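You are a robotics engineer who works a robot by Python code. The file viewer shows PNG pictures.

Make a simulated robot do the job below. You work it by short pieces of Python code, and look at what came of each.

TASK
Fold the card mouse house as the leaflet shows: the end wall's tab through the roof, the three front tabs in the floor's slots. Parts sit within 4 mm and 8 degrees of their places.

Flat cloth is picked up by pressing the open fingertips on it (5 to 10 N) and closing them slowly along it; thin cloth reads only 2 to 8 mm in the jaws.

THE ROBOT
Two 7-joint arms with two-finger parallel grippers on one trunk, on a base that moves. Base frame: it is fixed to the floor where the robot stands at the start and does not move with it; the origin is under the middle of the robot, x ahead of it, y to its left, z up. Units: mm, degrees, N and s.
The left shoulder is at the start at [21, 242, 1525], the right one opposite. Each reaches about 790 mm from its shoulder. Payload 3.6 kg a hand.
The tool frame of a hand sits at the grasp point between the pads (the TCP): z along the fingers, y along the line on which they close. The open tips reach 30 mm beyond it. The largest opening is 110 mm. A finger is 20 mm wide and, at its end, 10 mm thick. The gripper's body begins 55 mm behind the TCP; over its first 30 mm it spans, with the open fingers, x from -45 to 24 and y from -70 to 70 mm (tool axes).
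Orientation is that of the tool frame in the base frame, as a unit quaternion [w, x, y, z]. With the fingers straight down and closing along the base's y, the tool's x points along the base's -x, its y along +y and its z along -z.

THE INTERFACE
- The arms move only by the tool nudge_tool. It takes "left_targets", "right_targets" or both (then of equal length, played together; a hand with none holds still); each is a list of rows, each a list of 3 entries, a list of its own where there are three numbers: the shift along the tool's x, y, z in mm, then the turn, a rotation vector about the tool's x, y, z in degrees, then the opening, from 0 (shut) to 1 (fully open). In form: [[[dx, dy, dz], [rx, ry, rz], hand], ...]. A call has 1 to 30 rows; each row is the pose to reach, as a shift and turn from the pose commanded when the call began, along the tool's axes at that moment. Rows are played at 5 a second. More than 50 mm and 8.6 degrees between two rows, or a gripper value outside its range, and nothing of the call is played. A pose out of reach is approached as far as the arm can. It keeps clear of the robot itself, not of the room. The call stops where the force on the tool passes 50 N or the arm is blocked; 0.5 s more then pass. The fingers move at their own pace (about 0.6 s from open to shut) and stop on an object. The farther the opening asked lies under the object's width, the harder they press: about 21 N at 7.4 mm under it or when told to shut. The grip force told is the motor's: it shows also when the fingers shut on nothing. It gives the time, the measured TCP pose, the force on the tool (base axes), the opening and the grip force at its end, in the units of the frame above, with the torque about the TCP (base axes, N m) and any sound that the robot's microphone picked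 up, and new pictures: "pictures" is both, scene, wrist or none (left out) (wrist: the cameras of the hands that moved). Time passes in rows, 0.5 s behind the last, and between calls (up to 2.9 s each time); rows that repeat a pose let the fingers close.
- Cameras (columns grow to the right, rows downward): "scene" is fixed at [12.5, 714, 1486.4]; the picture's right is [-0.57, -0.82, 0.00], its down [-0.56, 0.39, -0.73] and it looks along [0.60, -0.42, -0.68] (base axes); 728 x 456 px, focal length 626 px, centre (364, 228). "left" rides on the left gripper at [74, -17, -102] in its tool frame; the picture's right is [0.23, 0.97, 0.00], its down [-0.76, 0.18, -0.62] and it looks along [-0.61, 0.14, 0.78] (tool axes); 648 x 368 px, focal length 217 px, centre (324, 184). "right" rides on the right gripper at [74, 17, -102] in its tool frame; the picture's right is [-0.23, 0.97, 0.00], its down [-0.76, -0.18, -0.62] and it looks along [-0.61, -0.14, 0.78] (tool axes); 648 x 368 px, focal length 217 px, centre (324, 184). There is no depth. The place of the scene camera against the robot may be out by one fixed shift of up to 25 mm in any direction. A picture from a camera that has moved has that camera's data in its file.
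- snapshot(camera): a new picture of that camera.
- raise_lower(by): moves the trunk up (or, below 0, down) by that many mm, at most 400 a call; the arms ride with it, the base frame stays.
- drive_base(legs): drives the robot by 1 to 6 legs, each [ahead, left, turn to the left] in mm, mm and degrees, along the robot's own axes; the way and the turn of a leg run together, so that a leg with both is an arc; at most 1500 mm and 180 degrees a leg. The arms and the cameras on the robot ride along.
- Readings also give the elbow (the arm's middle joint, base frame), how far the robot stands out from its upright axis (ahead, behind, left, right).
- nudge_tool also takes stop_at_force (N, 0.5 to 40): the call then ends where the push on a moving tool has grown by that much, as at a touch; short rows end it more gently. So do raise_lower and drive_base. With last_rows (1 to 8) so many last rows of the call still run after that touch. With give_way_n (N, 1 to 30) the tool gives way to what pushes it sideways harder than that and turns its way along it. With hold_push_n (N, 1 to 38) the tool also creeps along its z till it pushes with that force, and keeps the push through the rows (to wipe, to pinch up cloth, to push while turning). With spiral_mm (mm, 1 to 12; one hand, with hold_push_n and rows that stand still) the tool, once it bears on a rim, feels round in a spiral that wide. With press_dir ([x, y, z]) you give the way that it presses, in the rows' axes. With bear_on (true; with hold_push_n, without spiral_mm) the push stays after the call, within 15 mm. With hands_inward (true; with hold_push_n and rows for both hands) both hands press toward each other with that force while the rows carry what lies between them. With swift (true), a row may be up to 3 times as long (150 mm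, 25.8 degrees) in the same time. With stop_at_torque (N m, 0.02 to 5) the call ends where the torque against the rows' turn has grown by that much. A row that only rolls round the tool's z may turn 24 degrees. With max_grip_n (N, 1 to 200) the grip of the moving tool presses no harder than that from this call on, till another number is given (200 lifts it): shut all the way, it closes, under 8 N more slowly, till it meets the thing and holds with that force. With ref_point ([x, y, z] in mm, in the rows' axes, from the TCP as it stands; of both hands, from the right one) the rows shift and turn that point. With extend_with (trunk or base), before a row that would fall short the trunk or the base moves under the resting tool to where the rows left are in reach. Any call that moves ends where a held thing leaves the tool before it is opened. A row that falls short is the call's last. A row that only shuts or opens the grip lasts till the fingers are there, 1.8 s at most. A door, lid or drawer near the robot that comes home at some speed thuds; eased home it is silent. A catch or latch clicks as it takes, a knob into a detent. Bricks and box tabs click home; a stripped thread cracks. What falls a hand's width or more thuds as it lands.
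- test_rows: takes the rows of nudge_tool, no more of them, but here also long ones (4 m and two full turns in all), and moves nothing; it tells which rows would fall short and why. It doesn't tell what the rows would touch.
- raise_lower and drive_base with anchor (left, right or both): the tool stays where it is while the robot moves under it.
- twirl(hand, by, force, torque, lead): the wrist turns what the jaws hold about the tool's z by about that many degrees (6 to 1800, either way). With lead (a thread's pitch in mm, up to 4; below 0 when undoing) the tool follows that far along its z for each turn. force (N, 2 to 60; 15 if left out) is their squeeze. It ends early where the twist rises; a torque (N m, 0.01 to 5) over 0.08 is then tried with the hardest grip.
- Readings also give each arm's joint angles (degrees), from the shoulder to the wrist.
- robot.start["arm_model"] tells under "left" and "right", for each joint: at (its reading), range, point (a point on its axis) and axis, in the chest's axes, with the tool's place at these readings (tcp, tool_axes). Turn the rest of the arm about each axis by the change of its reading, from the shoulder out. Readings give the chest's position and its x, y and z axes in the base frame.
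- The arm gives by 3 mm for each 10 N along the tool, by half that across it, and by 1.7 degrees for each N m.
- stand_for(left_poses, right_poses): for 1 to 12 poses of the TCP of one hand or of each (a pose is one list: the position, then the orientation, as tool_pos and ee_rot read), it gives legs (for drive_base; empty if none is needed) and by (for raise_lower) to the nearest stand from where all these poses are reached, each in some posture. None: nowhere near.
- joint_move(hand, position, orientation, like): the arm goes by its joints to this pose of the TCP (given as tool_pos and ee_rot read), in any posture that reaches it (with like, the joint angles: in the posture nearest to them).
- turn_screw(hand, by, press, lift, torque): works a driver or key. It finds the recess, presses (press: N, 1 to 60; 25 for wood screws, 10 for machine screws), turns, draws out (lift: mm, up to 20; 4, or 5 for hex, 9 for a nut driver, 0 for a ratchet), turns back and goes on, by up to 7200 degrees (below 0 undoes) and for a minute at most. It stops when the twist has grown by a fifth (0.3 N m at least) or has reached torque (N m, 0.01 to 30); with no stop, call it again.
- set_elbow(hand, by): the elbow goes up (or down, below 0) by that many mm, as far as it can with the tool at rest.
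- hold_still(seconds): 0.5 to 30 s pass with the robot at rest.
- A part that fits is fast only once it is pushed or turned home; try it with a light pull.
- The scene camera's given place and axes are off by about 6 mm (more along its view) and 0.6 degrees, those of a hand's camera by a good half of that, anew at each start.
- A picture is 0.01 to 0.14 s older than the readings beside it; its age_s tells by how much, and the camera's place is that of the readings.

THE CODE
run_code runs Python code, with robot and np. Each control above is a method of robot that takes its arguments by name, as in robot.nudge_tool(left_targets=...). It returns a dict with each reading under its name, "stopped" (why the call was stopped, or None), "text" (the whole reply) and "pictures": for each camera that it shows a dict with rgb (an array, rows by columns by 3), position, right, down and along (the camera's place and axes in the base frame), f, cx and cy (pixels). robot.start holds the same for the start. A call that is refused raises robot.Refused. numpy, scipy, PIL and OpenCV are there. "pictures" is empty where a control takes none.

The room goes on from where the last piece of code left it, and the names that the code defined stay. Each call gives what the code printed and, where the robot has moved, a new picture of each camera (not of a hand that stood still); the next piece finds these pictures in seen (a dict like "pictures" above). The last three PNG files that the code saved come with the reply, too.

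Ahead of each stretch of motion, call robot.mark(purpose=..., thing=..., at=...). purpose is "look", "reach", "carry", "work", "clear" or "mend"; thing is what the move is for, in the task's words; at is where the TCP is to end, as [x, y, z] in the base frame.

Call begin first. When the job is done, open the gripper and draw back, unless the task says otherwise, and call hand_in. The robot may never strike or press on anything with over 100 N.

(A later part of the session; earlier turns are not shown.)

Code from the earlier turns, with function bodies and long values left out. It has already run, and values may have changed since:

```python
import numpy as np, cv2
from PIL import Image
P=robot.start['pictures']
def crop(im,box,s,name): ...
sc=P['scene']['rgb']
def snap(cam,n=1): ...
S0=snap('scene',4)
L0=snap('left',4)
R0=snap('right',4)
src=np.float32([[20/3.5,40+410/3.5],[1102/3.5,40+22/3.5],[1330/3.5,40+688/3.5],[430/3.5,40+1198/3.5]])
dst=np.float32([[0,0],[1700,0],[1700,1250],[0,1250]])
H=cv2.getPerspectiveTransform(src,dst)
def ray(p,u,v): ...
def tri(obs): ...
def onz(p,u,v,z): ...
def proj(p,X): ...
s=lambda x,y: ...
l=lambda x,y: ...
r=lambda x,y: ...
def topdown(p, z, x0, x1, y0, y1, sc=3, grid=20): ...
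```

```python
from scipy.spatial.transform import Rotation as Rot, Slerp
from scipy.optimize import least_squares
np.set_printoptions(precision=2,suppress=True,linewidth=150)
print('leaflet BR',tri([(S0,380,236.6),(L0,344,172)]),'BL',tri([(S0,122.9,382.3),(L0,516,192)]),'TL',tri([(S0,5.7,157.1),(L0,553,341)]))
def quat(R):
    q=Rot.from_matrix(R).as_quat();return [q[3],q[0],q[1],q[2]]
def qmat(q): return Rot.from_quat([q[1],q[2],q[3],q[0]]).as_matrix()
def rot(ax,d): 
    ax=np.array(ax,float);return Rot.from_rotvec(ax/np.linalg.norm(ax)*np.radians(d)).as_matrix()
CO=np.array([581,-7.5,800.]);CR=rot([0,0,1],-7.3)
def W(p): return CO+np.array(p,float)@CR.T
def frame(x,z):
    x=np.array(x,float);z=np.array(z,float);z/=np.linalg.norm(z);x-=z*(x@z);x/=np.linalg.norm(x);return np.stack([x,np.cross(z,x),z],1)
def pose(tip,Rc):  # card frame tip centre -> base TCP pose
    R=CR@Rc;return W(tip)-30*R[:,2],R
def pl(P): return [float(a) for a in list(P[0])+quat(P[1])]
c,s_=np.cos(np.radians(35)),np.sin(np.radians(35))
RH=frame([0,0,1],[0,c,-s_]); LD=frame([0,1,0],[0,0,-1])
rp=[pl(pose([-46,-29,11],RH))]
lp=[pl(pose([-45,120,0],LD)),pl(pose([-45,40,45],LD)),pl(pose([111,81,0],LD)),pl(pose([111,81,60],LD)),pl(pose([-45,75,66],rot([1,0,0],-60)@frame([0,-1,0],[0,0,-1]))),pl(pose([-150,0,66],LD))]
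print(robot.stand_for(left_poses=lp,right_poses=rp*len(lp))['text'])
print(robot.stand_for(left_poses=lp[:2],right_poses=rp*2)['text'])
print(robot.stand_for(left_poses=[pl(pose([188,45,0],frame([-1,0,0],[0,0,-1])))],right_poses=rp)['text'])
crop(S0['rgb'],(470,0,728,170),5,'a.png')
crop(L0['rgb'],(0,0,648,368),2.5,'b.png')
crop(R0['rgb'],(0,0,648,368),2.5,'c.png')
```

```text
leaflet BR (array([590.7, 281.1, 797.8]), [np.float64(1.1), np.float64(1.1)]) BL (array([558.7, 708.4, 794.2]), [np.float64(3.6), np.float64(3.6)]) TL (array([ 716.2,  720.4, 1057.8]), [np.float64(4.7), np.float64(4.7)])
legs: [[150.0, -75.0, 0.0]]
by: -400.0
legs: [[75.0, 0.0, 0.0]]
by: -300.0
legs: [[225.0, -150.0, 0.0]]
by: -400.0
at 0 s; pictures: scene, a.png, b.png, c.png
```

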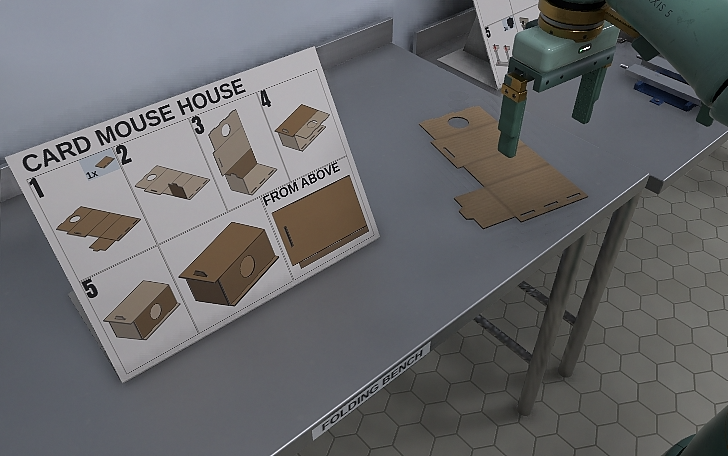

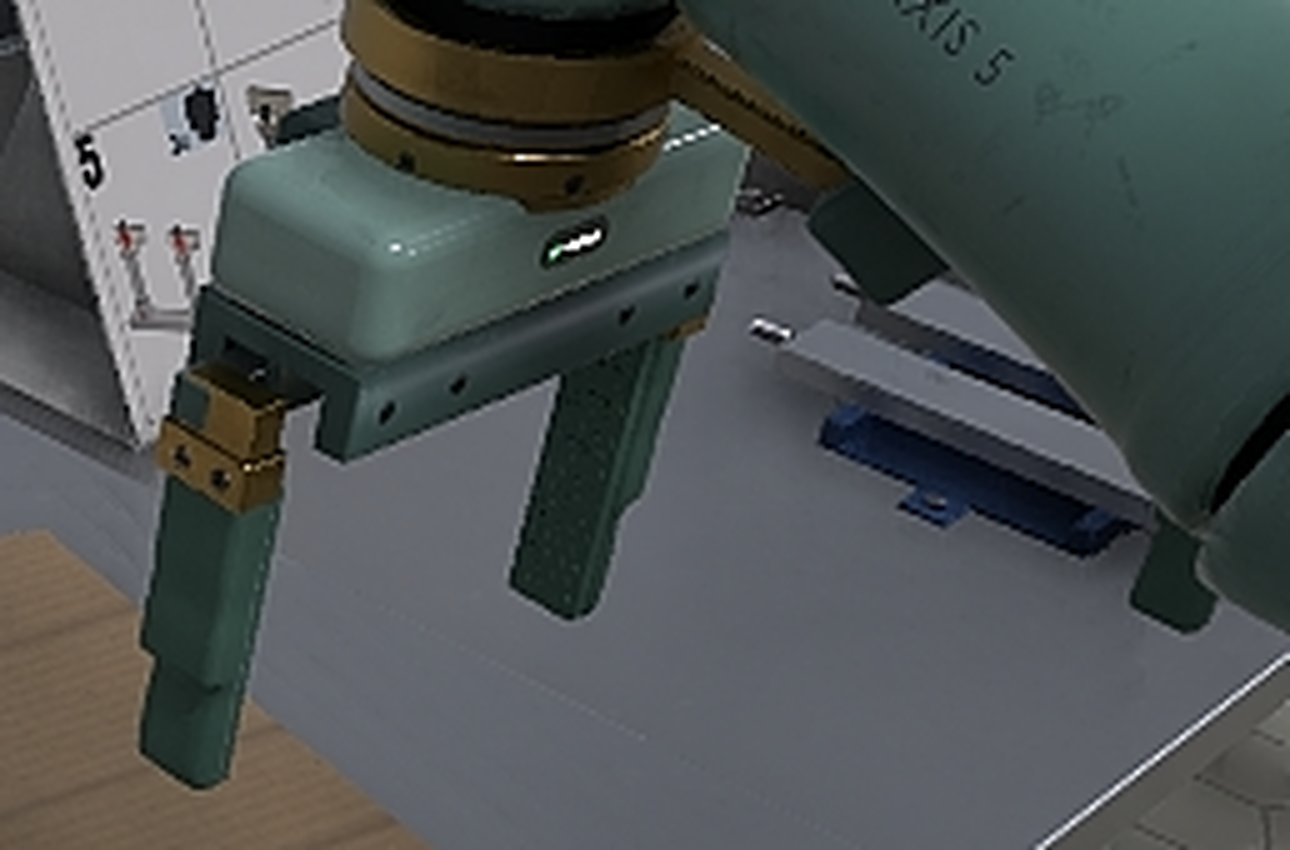

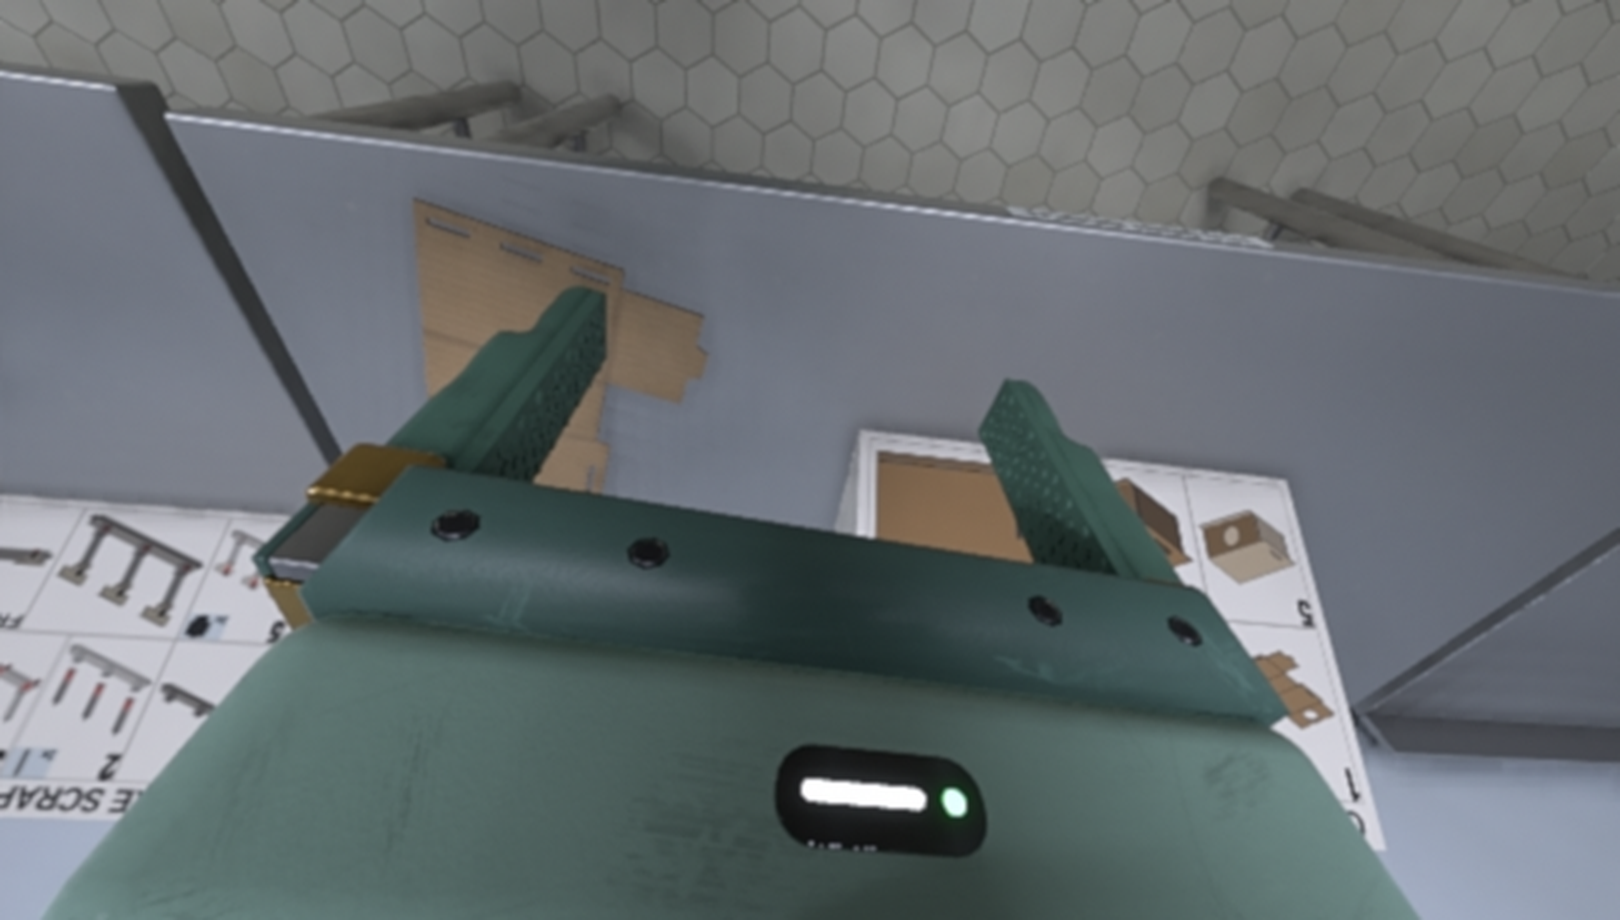

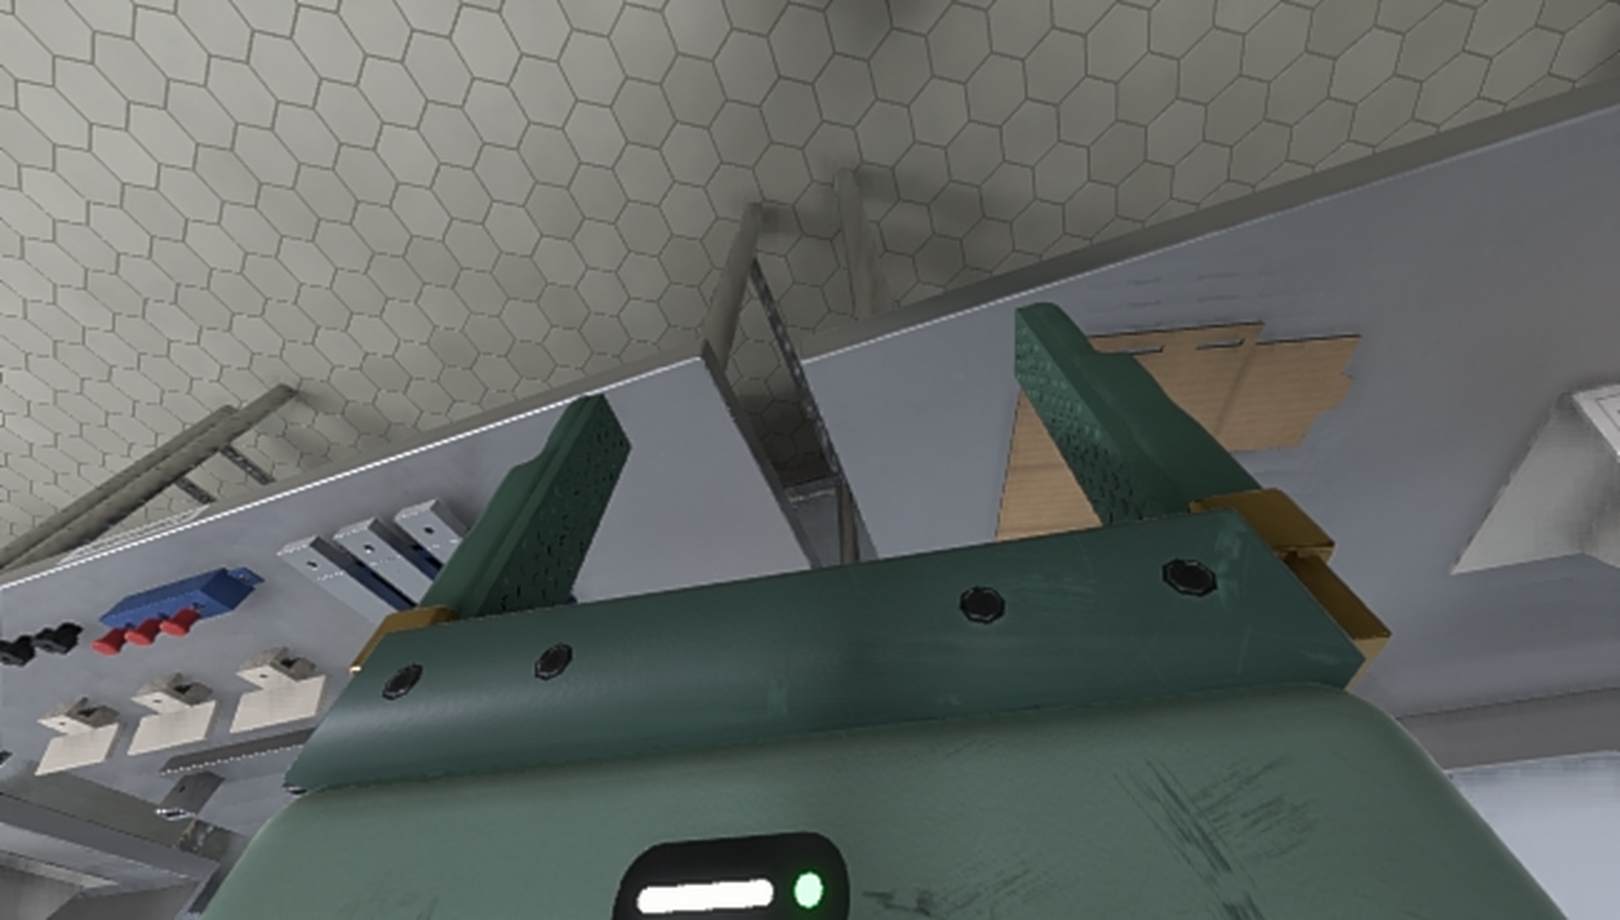

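```python
print('legs',onz(L0,515/2.5,92/2.5,0),onz(L0,615/2.5,105/2.5,0),onz(L0,1215/2.5,188/2.5,0),onz(R0,750/2.5,208/2.5,0),onz(R0,845/2.5,175/2.5,0),onz(S0,527,412,0),onz(S0,567,373,0))
AM=robot.start['arm_model']
def fk(h,q):
    m=AM[h];R=np.eye(3);t=np.zeros(3);pts=[];axs=[]
    for i in range(7):
        p=np.array(m['point'][i]);a=np.array(m['axis'][i]);pts.append(R@p+t);axs.append(R@a)
        Ri=rot(a,q[i]-m['at'][i]);t=t+R@(p-Ri@p);R=R@Ri
    return R@np.array(m['tcp'])+t,R@np.array(m['tool_axes']).T,np.array(pts),np.array(axs)
def ik(h,P,chest,q0,w=0.02):
    lo,hi=np.array(AM[h]['range']).T
    def f(q):
        p,R,_,_=fk(h,q);return np.r_[p+chest-P[0],3*np.degrees(Rot.from_matrix(R.T@P[1]).as_rotvec()),w*(q-q0)]
    r_=least_squares(f,np.clip(q0,lo+3.1,hi-3.1),bounds=(lo+3,hi-3));return r_.x,np.linalg.norm(r_.fun[:6])
for e in (2,10,20,40,60,144):
    q=np.array(AM['left']['at']);q[3]=e;pts=fk('left',q)[2];print(e,np.linalg.norm(pts[5]-pts[1]))
def interp(A,B,n):
    sl=Slerp([0,1],Rot.from_matrix([A[1],B[1]]));return [(A[0]+(B[0]-A[0])*t,sl(t).as_matrix()) for t in np.arange(1,n+1)/n]
def roofpose(a,b,phi,vv=77):
    Ra=rot([0,-1,0],a);Rb=rot([0,-1,0],a+b)
    c=np.array([0,0,1.5])+Ra@[66,0,0]+Rb@[45,vv,0]
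    R=Rb@rot([1,0,0],-phi)@LD
    return pose(c+R@[5,0,1.5],R)
def trial(chest):
    q=np.array(AM['left']['at']);cur=(fk('left',q)[0]+chest,fk('left',q)[1])
    for nm,P in [('end',pose([-45,120,0],LD)),('endup',pose([-45,40,45],LD))]+[(str(a),roofpose(*a)) for a in [(0,0,0),(45,0,25),(90,0,60),(90,45,90),(90,90,115)]]:
        for Pi in interp(cur,P,4): q,e=ik('left',Pi,chest,q)
        cur=P;pts=fk('left',q)[2]+chest;print(nm,q.round(0),round(e,1),'elb',pts[3].round(0),'wr',pts[5].round(0))
trial(np.array([150,-60,1205.]))
chest=np.array([150,-60,1205.]);q=np.array(AM['right']['at']);cur=(fk('right',q)[0]+chest,fk('right',q)[1])
for Pi in interp(cur,pose([-46,-29,11],RH),6):
    q,e=ik('right',Pi,chest,q);pts=fk('right',q)[2]+chest;print(q.round(0),round(e,1),pts[3].round(0),pts[5].round(0))
```

```text
legs [ 537.13 -329.2     0.  ] [ 516.26 -151.35    0.  ] [ 386.97 1024.11    0.  ] [ 532.98 -335.25    0.  ] [ 518.29 -147.69    0.  ] [ 494.66 -146.36    0.  ] [ 517.73 -326.64    0.  ]
2 600.9415559724723
10 602.816725058582
20 601.0374534680424
40 583.826335585949
60 548.9076529306941
144 241.92974842564456
end [  19.    7.  -18.  100.   80. -156.   -9.] 0.0 elb [296. 209. 920.] wr [ 552.  117. 1020.]
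endup [  32.   12.  -41.  102.  104. -161.   22.] 0.0 elb [352. 227. 955.] wr [ 541.   38. 1065.]
(0, 0, 0) [  54.    1.  -39.   45.   67. -111.  -36.] 0.0 elb [ 434.  170. 1038.] wr [ 701.   60. 1020.]
(45, 0, 25) [ 20.  24. -24. 103.  61. -72. -59.] 0.0 elb [293. 296. 941.] wr [ 544.  173. 1019.]
(90, 0, 60) [   5.   19.   -4.   92.  128.  -75. -153.] 0.0 elb [222. 283. 913.] wr [511. 272. 912.]
(90, 45, 90) [  21.    7.   11.   68.  148. -142. -169.] 0.0 elb [309. 226. 928.] wr [590. 289. 903.]
(90, 90, 115) [  18.    5.    8.   95.  141. -161. -169.] 58.2 elb [294. 214. 919.] wr [ 566.  257. 1008.]
[ 48.  33. -86.  85.  87. -77.  90.] 0.0 [ 378. -446. 1021.] [ 539. -237.  903.]
[ 48.  32. -82.  85.  96. -75.  99.] 0.0 [ 379. -445. 1021.] [ 552. -237.  917.]
[ 47.  33. -79.  86. 102. -69. 108.] 0.0 [ 376. -445. 1018.] [ 554. -237.  925.]
[ 44.  33. -76.  88. 104. -62. 118.] 0.0 [ 369. -447. 1012.] [ 547. -235.  931.]
[ 41.  33. -73.  92. 101. -52. 131.] 0.0 [ 359. -448. 1003.] [ 531. -226.  934.]
[ 37.  32. -70.  97.  90. -42. 149.] 0.0 [ 346. -443.  989.] [ 509. -209.  937.]
at 0 s; pictures: none, as the robot has not moved
```

```python
ST=dict(robot.start)
def upd(r,show=True):
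    ST.update({k:v for k,v in r.items() if k!='pictures'})
    if show: print(r['text'])
    return r
robot.mark(purpose='reach',thing='card mouse house',at=[559,121,985])
upd(robot.raise_lower(by=-110))
upd(robot.raise_lower(by=-180,anchor='both'))
```

```text
time: 1.9
left_tool_pos: [399.3, 192.0, 983.3]
left_ee_rot: [0.0, 0.0, 1.0, 0.0]
left_contact_force: [0.5, -0.4, -0.1]
left_moment: [-0.03, 0.0, -0.01]
left_grip_width: 110.0
left_grip_force: 0.0
left_joint angles: [12.3, -5.9, -3.4, 95.7, 46.1, -136.5, 54.3]
left_elbow: [116.1, 207.8, 1115.3]
right_tool_pos: [369.5, -180.4, 901.4]
right_ee_rot: [-0.001, 0.0, 1.0, 0.0]
right_contact_force: [-0.2, -0.1, -0.2]
right_moment: [-0.02, -0.02, 0.01]
right_grip_width: 110.0
right_grip_force: 0.1
right_joint angles: [37.1, 32.9, -73.8, 87.3, 71.3, -87.1, 80.0]
right_elbow: [196.4, -387.8, 1197.4]
trunk travel left (down, up): [-528.0, 235.0]
robot x, y, heading: [-0.7, 0.1, 0.2]
stands out: [458.0, 270.0, 300.0, 461.0]
chest position: [7.3, -0.4, 1414.6]
chest axes: [[0.9998, 0.0, -0.0199], [0.0, 1.0, 0.0], [0.0199, 0.0, 0.9998]]
time: 2.8
left_tool_pos: [399.2, 192.1, 983.6]
left_ee_rot: [0.0, 0.0, 1.0, 0.0]
left_contact_force: [0.4, 0.4, -0.4]
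left_moment: [-0.02, 0.01, 0.02]
left_grip_width: 110.0
left_grip_force: 0.1
left_joint angles: [12.5, -6.8, -2.6, 97.1, 47.0, -139.4, 55.3]
left_elbow: [116.4, 202.4, 1106.0]
left hand out of reach, approached as far as the arm can: row 1
right_tool_pos: [369.7, -180.7, 901.2]
right_ee_rot: [-0.001, 0.0, 1.0, 0.0]
right_contact_force: [-0.5, 0.1, -0.2]
right_moment: [0.01, 0.0, 0.04]
right_grip_width: 110.0
right_grip_force: 0.0
right_joint angles: [37.6, 33.6, -73.8, 89.1, 72.1, -88.3, 81.2]
right_elbow: [199.4, -388.2, 1192.0]
trunk travel left (down, up): [-521.0, 242.0]
robot x, y, heading: [-0.7, 0.1, 0.2]
stands out: [458.0, 270.0, 301.0, 465.0]
chest position: [7.7, -1.2, 1406.8]
chest axes: [[0.9998, 0.0, -0.0221], [0.0, 1.0, 0.0001], [0.0221, -0.0001, 0.9998]]
at 3 s; pictures: scene, right, left
```

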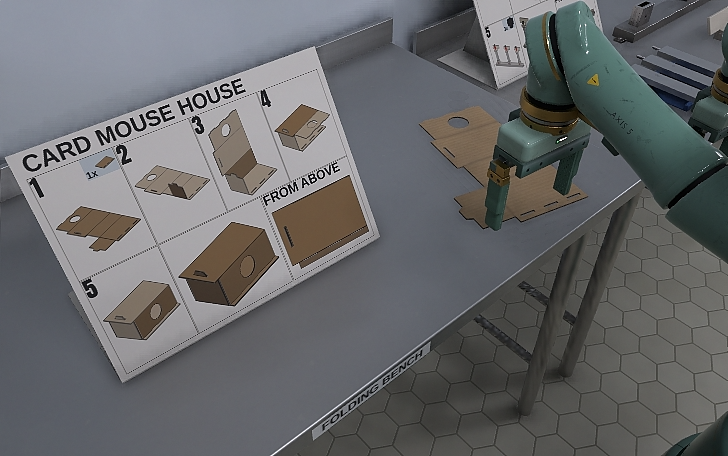

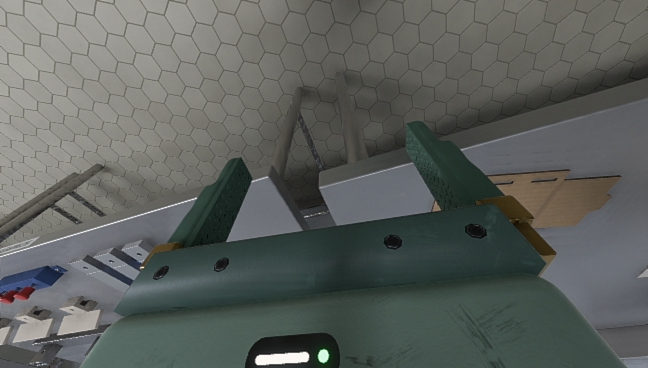

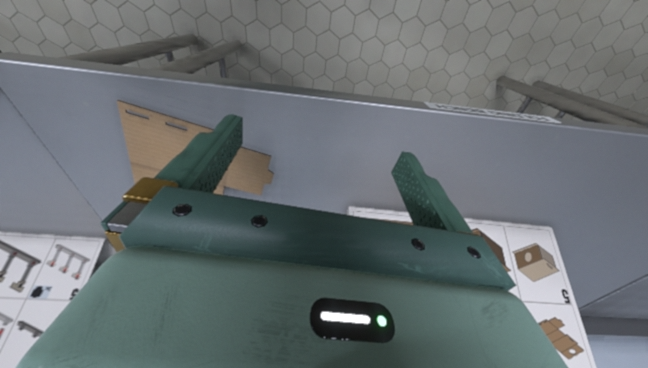

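```python
L1=seen['left'];R1=seen['right'];S1=seen['scene']
def brief(r):
    upd(r,False)
    for ln in r['text'].split('\n'):
        if not any(ln.startswith(k) for k in ('trunk travel','stands out','chest axes','robot x')): print(ln)
    return r
brief(robot.set_elbow(hand='left',by=110))
if ST['left_elbow'][1]>260:
    upd(robot.raise_lower(by=-160,anchor='both'))
```

```text
time: 4.7
left_tool_pos: [398.9, 190.1, 982.4]
left_ee_rot: [0.0, 0.0, 1.0, 0.001]
left_contact_force: [-0.1, 0.5, 0.2]
left_moment: [0.06, 0.04, 0.0]
left_grip_width: 110.0
left_grip_force: 0.1
left_joint angles: [43.7, 37.3, -68.9, 97.1, 84.1, -101.6, 86.1]
left_elbow: [215.1, 408.7, 1217.8]
right_tool_pos: [370.4, -178.6, 901.7]
right_ee_rot: [-0.002, 0.0, 1.0, 0.0]
right_contact_force: [0.7, -1.2, 0.0]
right_moment: [0.03, 0.01, 0.01]
right_grip_width: 110.0
right_grip_force: 0.1
right_joint angles: [37.6, 33.5, -73.8, 88.9, 72.0, -88.2, 81.1]
right_elbow: [199.4, -388.2, 1192.0]
chest position: [7.6, -1.0, 1407.2]
time: 7.7
left_tool_pos: [398.7, 191.5, 983.3]
left_ee_rot: [0.0, 0.0, 1.0, 0.0]
left_contact_force: [-0.4, 0.4, -0.2]
left_moment: [0.0, 0.01, -0.02]
left_grip_width: 110.0
left_grip_force: 0.0
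left_joint angles: [66.4, 45.9, -69.3, 119.3, 114.2, -122.2, 110.6]
left_elbow: [268.7, 450.2, 1140.2]
right_tool_pos: [370.6, -180.2, 901.8]
right_ee_rot: [-0.001, 0.0, 1.0, 0.0]
right_contact_force: [0.3, -0.4, -0.5]
right_moment: [0.0, -0.01, 0.01]
right_grip_width: 110.0
right_grip_force: 0.0
right_joint angles: [54.3, 44.4, -71.8, 118.9, 96.6, -113.6, 106.4]
right_elbow: [241.8, -439.6, 1092.4]
trunk travel left (down, up): [-361.0, 402.0]
robot x, y, heading: [-0.7, 0.1, 0.2]
stands out: [454.0, 270.0, 517.0, 510.0]
chest position: [35.3, 0.3, 1247.2]
chest axes: [[0.9951, 0.0, -0.0988], [0.0, 1.0, 0.0], [0.0988, 0.0, 0.9951]]
at 8 s; pictures: scene
```

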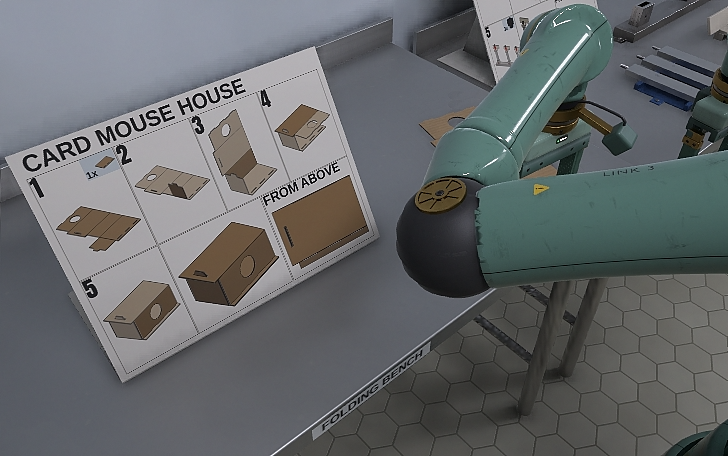

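```python
robot.mark(purpose='reach',thing='card mouse house',at=[534,126,983])
r_=upd(robot.drive_base(legs=[[135,-65,0]]))
print({a:b for a,b in r_['pictures']['scene'].items() if a!='rgb'})
```

```text
time: 9.9
left_tool_pos: [534.1, 126.4, 982.1]
left_ee_rot: [0.0, 0.0, 1.0, 0.0]
left_contact_force: [-0.4, 0.1, 0.2]
left_moment: [-0.01, -0.02, -0.02]
left_grip_width: 110.0
left_grip_force: 0.0
left_joint angles: [66.4, 45.8, -69.3, 119.2, 114.1, -122.2, 110.5]
left_elbow: [403.6, 380.8, 1135.8]
right_tool_pos: [505.7, -243.8, 901.7]
right_ee_rot: [-0.001, 0.0, 1.0, 0.0]
right_contact_force: [0.0, 0.7, 1.6]
right_moment: [-0.06, 0.01, -0.02]
right_grip_width: 110.0
right_grip_force: 0.1
right_joint angles: [54.2, 44.4, -71.8, 118.9, 96.4, -113.5, 106.3]
right_elbow: [381.0, -504.2, 1094.0]
trunk travel left (down, up): [-361.0, 402.0]
robot x, y, heading: [137.0, -65.5, -0.1]
stands out: [454.0, 304.0, 518.0, 509.0]
chest position: [171.0, -64.4, 1247.6]
chest axes: [[0.9952, 0.0, -0.0978], [-0.0001, 1.0, -0.0007], [0.0978, 0.0007, 0.9952]]
{'position': array([  12.5,  714. , 1486.4]), 'right': array([-0.57, -0.82,  0.  ]), 'down': array([-0.56,  0.39, -0.73]), 'along': array([ 0.6 , -0.42, -0.68]), 'f': 626.4, 'cx': 364.0, 'cy': 228.0, 'age_s': 0.045}
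at 10 s; pictures: scene, right, left
```

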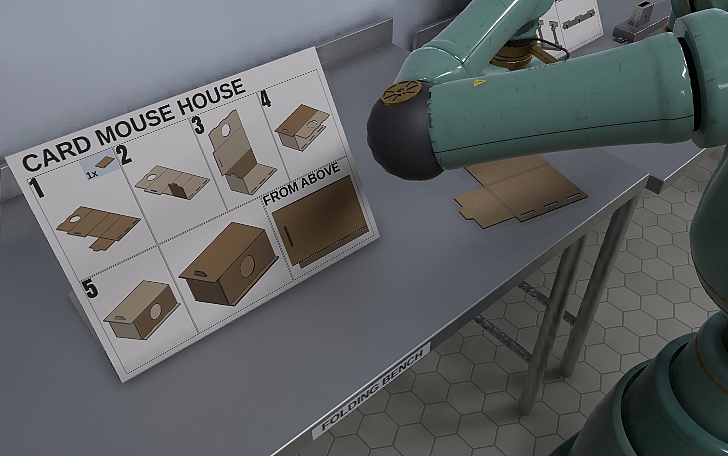

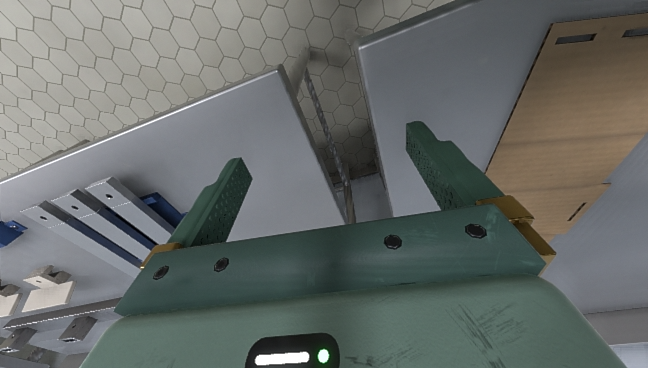

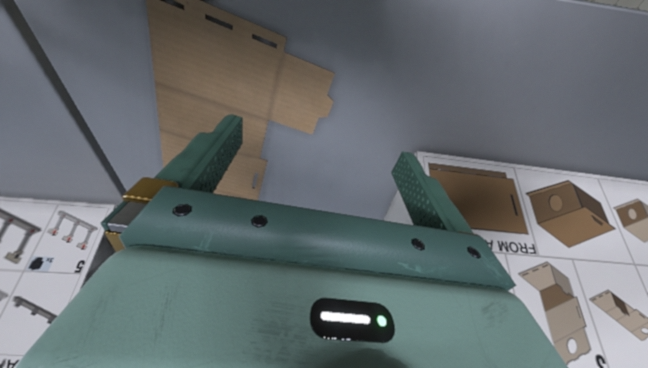

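```python
L2=snap('left',3);R2=snap('right',3)
def meas(h): return np.array(ST[h+'_tool_pos'],float),qmat(ST[h+'_ee_rot'])
CMD={h:meas(h) for h in ('left','right')};OP={'left':1.,'right':1.}
def rows(h,path,op=None):
    p0,R0_=CMD[h];n=len(path)
    if op is None: op=OP[h]
    ops=list(op) if np.ndim(op) else [op]*n
    return [[[float(a) for a in R0_.T@(p-p0)],[float(a) for a in np.degrees(Rot.from_matrix(R0_.T@R).as_rotvec())],float(o)] for (p,R),o in zip(path,ops)]
def ang(A,B): return np.degrees(np.linalg.norm(Rot.from_matrix(A.T@B).as_rotvec()))
def spline(ways,n,ease=True):
    from scipy.interpolate import PchipInterpolator
    d=[0]
    for a,b in zip(ways[:-1],ways[1:]): d.append(d[-1]+max(np.linalg.norm(b[0]-a[0])/25,ang(a[1],b[1])/7,1e-3))
    d=np.array(d)/d[-1];t=np.arange(1,n+1)/n
    if ease: t=t-0.35*np.sin(2*np.pi*t)/(2*np.pi)
    t=np.clip(t,0,1);pp=PchipInterpolator(d,np.array([w[0] for w in ways]))(t);rr=Slerp(d,Rot.from_matrix([w[1] for w in ways]))(t).as_matrix()
    return list(zip(pp,rr))
def args(L,R,lo,ro):
    k={}
    if L: k['left_targets']=rows('left',L,lo)
    if R: k['right_targets']=rows('right',R,ro)
    return k
def test(L=None,R=None,lo=None,ro=None): print(robot.test_rows(**args(L,R,lo,ro))['text'])
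def C(p): return (np.array(p)-CO)@CR
def tip(h): p,R=meas(h);return C(p+30*R[:,2])
def rep(r):
    upd(r,False)
    skip=('time','left_','right_','trunk travel','stands out','chest','robot x')
    for ln in r['text'].split('\n'):
        if not ln.startswith(skip): print('>>',ln)
    for h in ('left','right'):
        print(h,'tip',tip(h),'F',np.array(ST[h+'_contact_force'])@CR,'M',np.array(ST[h+'_moment'])@CR,'w',ST[h+'_grip_width'],ST[h+'_grip_force'],'err',(meas(h)[0]-CMD[h][0])@CR,round(ang(meas(h)[1],CMD[h][1]),1),'\n    q',np.round(ST[h+'_joint angles']),'elb',np.round(ST[h+'_elbow']))
    return r
def go(L=None,R=None,lo=None,ro=None,**kw):
    a=args(L,R,lo,ro);r=robot.nudge_tool(**a,**kw);upd(r,False)
    for h,p in (('left',L),('right',R)):
        if p:
            CMD[h]=meas(h) if r['stopped'] else p[-1];OP[h]=a[h+'_targets'][-1][2]
    if r['stopped']: print('STOPPED',r['stopped'])
    return rep(r)
Lp=spline([CMD['left'],pose([-45,120,50],LD)],18);Rp=spline([CMD['right'],pose([-46,-45,45],RH)],18)
test(Lp,Rp,1,.35)
print(ST['left_tool_pos'],ST['left_ee_rot'])
Image.fromarray(np.hstack([topdown(L2,803,440,760,-120,170,3),topdown(R2,803,440,760,-120,170,3)])).save('c.png')
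```

```text
every row is in reach
[534.1, 126.4, 982.1] [0.0, 0.0, 1.0, 0.0]
at 10 s; pictures: scene, c.png
```

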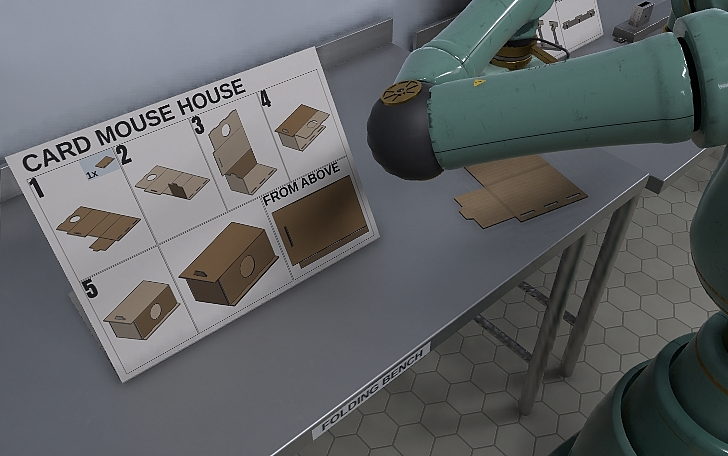

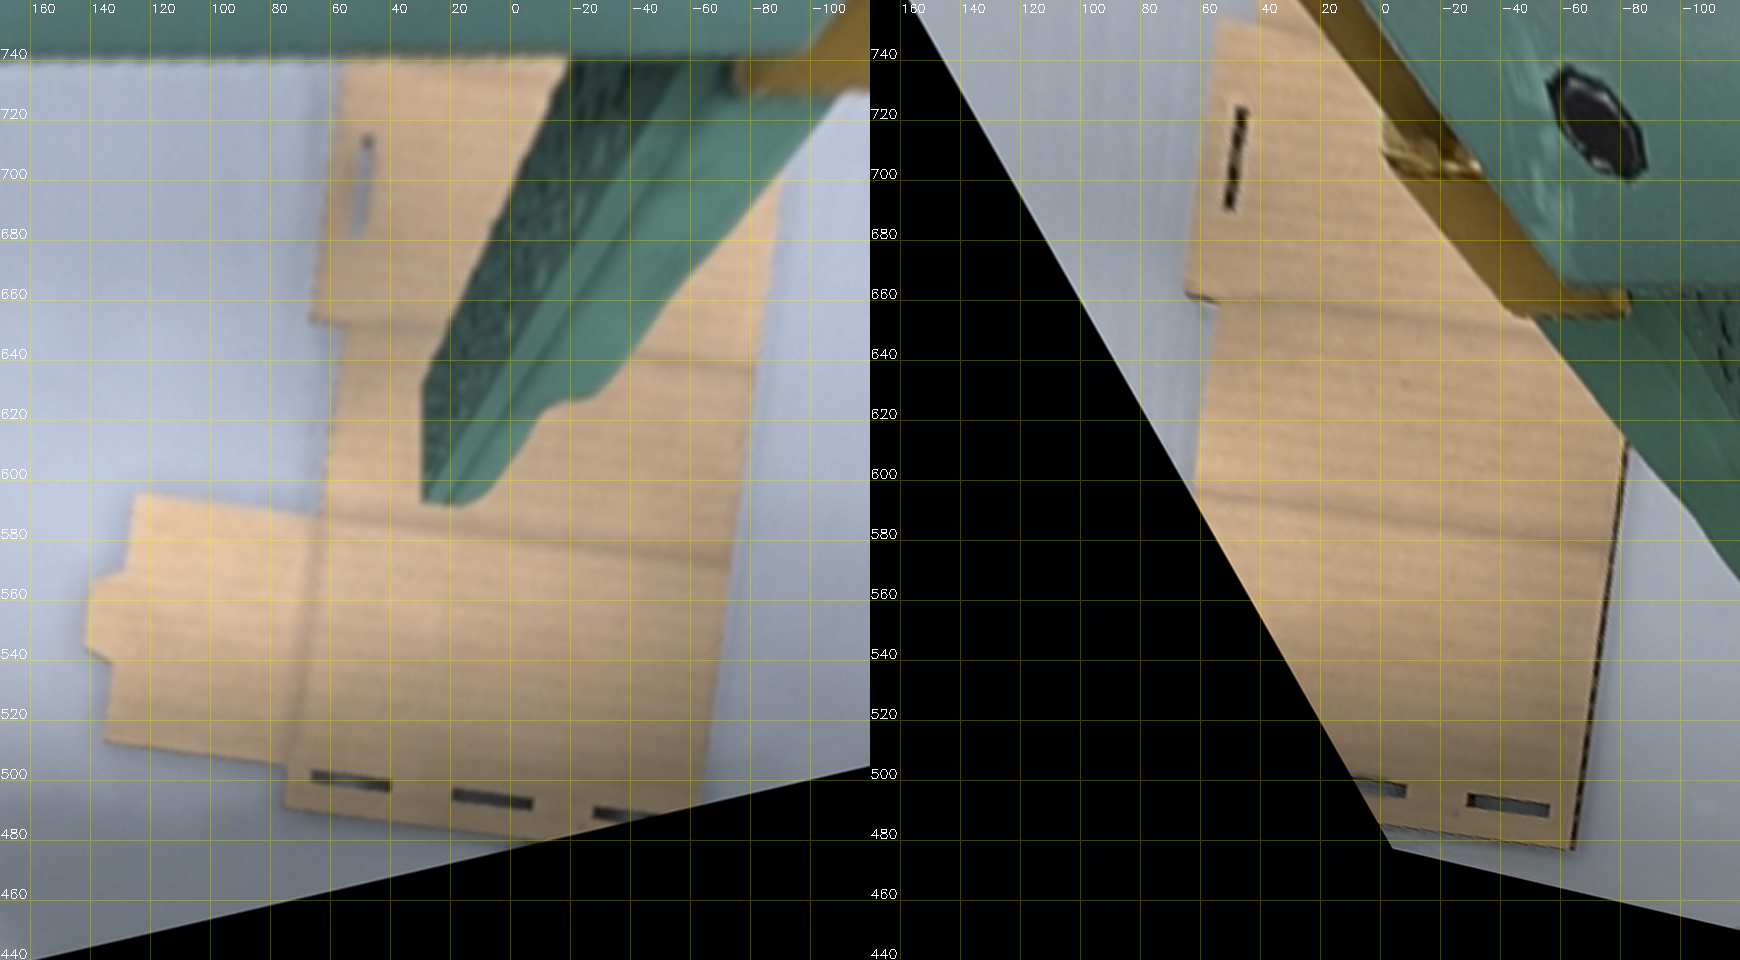

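```python
robot.mark(purpose='reach',thing='floor and end wall',at=[float(a) for a in Lp[-1][0]])
go(Lp,Rp,1,np.linspace(.95,.35,18));
```

```text
>> left joints allow a turn about the tool's z of: [170.0, -170.0]
>> right joints allow a turn about the tool's z of: [20.0, -320.0]
left tip [-43.05 118.09  51.4 ] F [0.07 0.21 0.2 ] M [ 0.01  0.   -0.04] w 110.0 0.0 err [ 1.95 -1.91  1.4 ] 0.1 
    q [  46.   37.  -59.  107.   94. -120.    0.] elb [ 372.  344. 1052.]
right tip [-46.24 -46.69  46.07] F [0.68 0.19 0.  ] M [ 0.03  0.   -0.01] w 38.1 0.0 err [-0.22 -1.68  1.09] 0.1 
    q [ 27.  30. -53. 102.  85. -55. 149.] elb [ 311. -440.  990.]
at 14 s; pictures: scene, right, left
```

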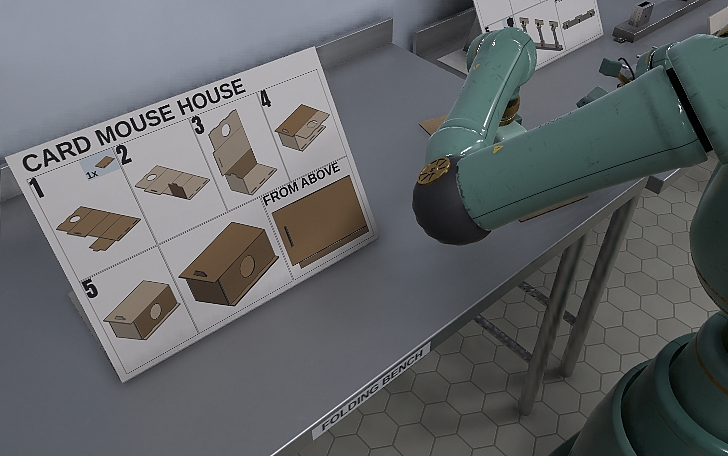

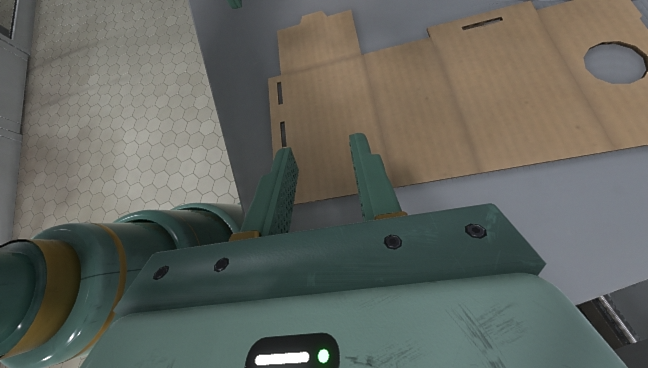

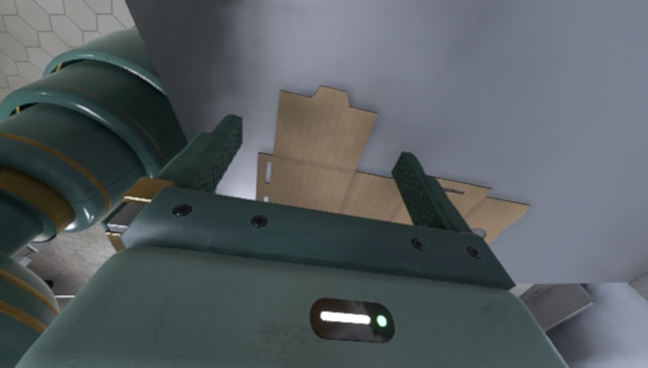

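```python
r_=robot.snapshot(camera='left');print(r_['text'],r_.keys())
L3=snap('left',3);R3=snap('right',3)
print(L3['position'],seen['left']['position'])
from scipy.ndimage import map_coordinates, gaussian_filter
names=['hw','lip','e0','e1','eh','t0','t1','tt0','tt1','th','b','r','ov','f','s0','s1','sv0','sv1','fs0','fs1']
D=dict(hw=70,lip=-101,e0=-86,e1=-1.5,eh=132,t0=-60,t1=-28,tt0=-56,tt1=-32,th=144,b=66,r=156,ov=82,f=218,s0=94,s1=128,sv0=67,sv1=72,fs0=-92,fs1=-87)
def edges(d):
    hw=d['hw']
    out=[(d['f'],-hw),(d['lip'],-hw),(d['lip'],hw),(d['e0'],hw),(d['e0'],d['eh']),(d['t0'],d['eh']),(d['tt0'],d['th']),(d['tt1'],d['th']),(d['t1'],d['eh']),(d['e1'],d['eh']),(d['e1'],hw),(d['b'],hw),(d['b'],d['ov']),(d['r'],d['ov']),(d['r'],hw),(d['f'],hw)]
    E=list(zip(out[:-1],out[1:]))
    sl=[(d['s0'],d['sv0']),(d['s1'],d['sv0']),(d['s1'],d['sv1']),(d['s0'],d['sv1']),(d['s0'],d['sv0'])]
    E+=list(zip(sl[:-1],sl[1:]))
    for vc in (-47,0,47): E+=[((d['fs1'],vc-11),(d['fs1'],vc+11)),((d['fs0'],vc+11),(d['fs0'],vc-11))]
    return np.array(E,float)  # card lies to the right of each edge
def adj(p,e):
    A=np.stack([p['right'],p['down'],p['along']],1);B=A@Rot.from_rotvec(np.radians(e[3:6])).as_matrix()
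    q=dict(p);q['position']=p['position']+A@e[:3];q['right'],q['down'],q['along']=B.T;return q
CE={'left':np.zeros(6),'right':np.zeros(6),'scene':np.zeros(6)}
views=[('left',L0),('left',L1),('left',L2),('left',L3),('right',R0),('right',R1),('right',R2),('right',R3),('scene',S0)]
cp=np.array([582,-6,803,-7.3])
def cw(cp,uv): return cp[:3]+np.c_[uv,np.zeros(len(uv))]@rot([0,0,1],cp[3]).T
def find(p,cp,D,rng):
    im=p['rgb'].astype(float);ch=gaussian_filter(im[...,0]-im[...,2],.6);gr=gaussian_filter(im[...,1]-(im[...,0]+im[...,2])/2,1)
    E=edges(D);obs=[]
    for i,(a,b) in enumerate(E):
        Ln=np.linalg.norm(b-a);n=max(1,int(Ln/7))
        for t in (np.arange(n)+1)/(n+1):
            m=a+(b-a)*t;dd=(b-a)/Ln;out=np.array([-dd[1],dd[0]])
            q=proj(p,cw(cp,np.array([m,m+dd,m+out])));tg=q[1]-q[0];tg/=np.linalg.norm(tg);nn=np.array([-tg[1],tg[0]]);nn*=np.sign(nn@(q[2]-q[0]))
            if not(8<q[0,0]<im.shape[1]-8 and 8<q[0,1]<im.shape[0]-8): continue
            ss=np.arange(-rng,rng+.01,.1);xy=q[0]+ss[:,None]*nn-.5
            v=map_coordinates(ch,[xy[:,1],xy[:,0]],order=1);g=-np.gradient(gaussian_filter(v,5))*10;k=g.argmax()
            if g[k]<7 or k<4 or k>len(ss)-5: continue
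            e=q[0]+ss[k]*nn;o=e+3*nn;ii=e-2*nn
            if gr[int(o[1]),int(o[0])]>4 or ch[int(ii[1]),int(ii[0])]<18 or ch[int(ii[1]),int(ii[0])]>0.55*im[int(ii[1]),int(ii[0]),0]: continue
            obs.append([i,t,*e,*nn])
    return np.array(obs)
def unpack(x): return x[:4],dict(zip(names,x[4:24])),{'left':x[24:30],'right':x[30:36],'scene':x[36:42]},x[42:].reshape(-1,6)
x=np.r_[cp,[D[k] for k in names],np.zeros(18),np.zeros(6*len(views))];x0=x.copy()
for rng in (7,4,2.5):
    cp,D,CE,VE=unpack(x);OB=[find(adj(p,CE[c]+ve),cp,D,rng) for (c,p),ve in zip(views,VE)]
    def res(x):
        cp,D,CE,VE=unpack(x);E=edges(D);out=[]
        for (c,p),o,ve in zip(views,OB,VE):
            i=o[:,0].astype(int);m=E[i,0]+(E[i,1]-E[i,0])*o[:,1:2]
            d=((proj(adj(p,CE[c]+ve),cw(cp,m))-o[:,2:4])*o[:,4:6]).sum(1)/.5
            out.append(np.sign(d)*np.sqrt(np.log1p(d*d)))
        out+=[CE['left']/[2,2,2,.3,.3,.3],CE['right']/[2,2,2,.3,.3,.3],CE['scene']/[12,12,12,.6,.6,.6],(VE/[.5,.5,.5,.08,.08,.08]).ravel(),(x[4:24]-x0[4:24])/5,[(D['e1']+1.5)*10]]
        return np.concatenate(out)
    s1=least_squares(res,x);x=s1.x;print(s1.cost,[len(o) for o in OB])
cp,D,CE,VE=unpack(x);print(cp,{k:round(v,1) for k,v in D.items()},CE,VE,np.sqrt(np.diag(np.linalg.inv(s1.jac.T@s1.jac)))[:4],sep='\n')
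def overlay(p,segs,box,sc,name,gain=1.3):
    I=Image.fromarray(np.clip(p['rgb']*gain,0,255).astype(np.uint8)).crop(box);im=np.array(I.resize((int(I.width*sc),int(I.height*sc)),Image.BICUBIC))
    for sg in segs:
        q=(proj(p,np.array(sg))-box[:2])*sc
        cv2.polylines(im,[np.int32(q*16)],False,(255,0,0),1,cv2.LINE_AA,4)
    Image.fromarray(im).save(name)
def padsegs(h):
    p,R=meas(h);w=ST[h+'_grip_width']/2
    return [p+np.array([[10,s*w,0],[10,s*w,30],[-10,s*w,30],[-10,s*w,0]])@R.T for s in (1,-1)]
overlay(adj(L3,CE['left']),[cw(cp,e) for e in edges(D)]+padsegs('left'),(180,60,560,260),4,'a.png')
overlay(adj(R3,CE['right']),[cw(cp,e) for e in edges(D)]+padsegs('right')+padsegs('left'),(200,0,648,240),3.6,'b.png')
```

```text
taken dict_keys(['stopped', 'text', 'taken', 'pictures'])
[543.9 190.5 983.5] [543.9 190.5 983.5]
97.57256154825262 [110, 78, 95, 72, 73, 56, 42, 106, 128]
55.71729283435645 [115, 81, 100, 76, 74, 56, 54, 113, 137]
57.272374315856474 [116, 81, 99, 76, 74, 56, 54, 113, 137]
[583.16  -6.21 801.18  -7.09]
{'hw': np.float64(70.2), 'lip': np.float64(-101.2), 'e0': np.float64(-86.8), 'e1': np.float64(-1.5), 'eh': np.float64(133.3), 't0': np.float64(-59.7), 't1': np.float64(-28.5), 'tt0': np.float64(-55.7), 'tt1': np.float64(-32.5), 'th': np.float64(144.2), 'b': np.float64(63.8), 'r': np.float64(156.1), 'ov': np.float64(82.0), 'f': np.float64(218.0), 's0': np.float64(93.3), 's1': np.float64(126.8), 'sv0': np.float64(67.0), 'sv1': np.float64(72.7), 'fs0': np.float64(-91.9), 'fs1': np.float64(-86.8)}
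{'left': array([-0.67,  2.14, -2.66, -0.01,  0.38,  0.05]), 'right': array([ 1.32, -1.16,  0.77,  0.11,  0.11, -0.51]), 'scene': array([ 7.99,  3.89, 17.5 ,  0.27, -0.44, -0.26])}
[[ 0.4   0.17 -0.2  -0.02  0.05 -0.01]
 [-0.11 -0.2   0.33  0.03  0.02  0.06]
 [-0.23  0.13 -0.07 -0.   -0.01 -0.06]
 [-0.09  0.04 -0.22 -0.   -0.02  0.01]
 [-0.04 -0.04  0.02  0.    0.   -0.02]
 [-0.13  0.07  0.42  0.01 -0.07 -0.02]
 [ 0.19 -0.23 -0.25  0.01  0.02 -0.04]
 [ 0.06  0.13 -0.14 -0.02  0.05  0.04]
 [ 0.01  0.01  0.03  0.   -0.01 -0.  ]]
[0.46 0.46 0.97 0.12]
at 14 s; pictures: a.png, b.png
```

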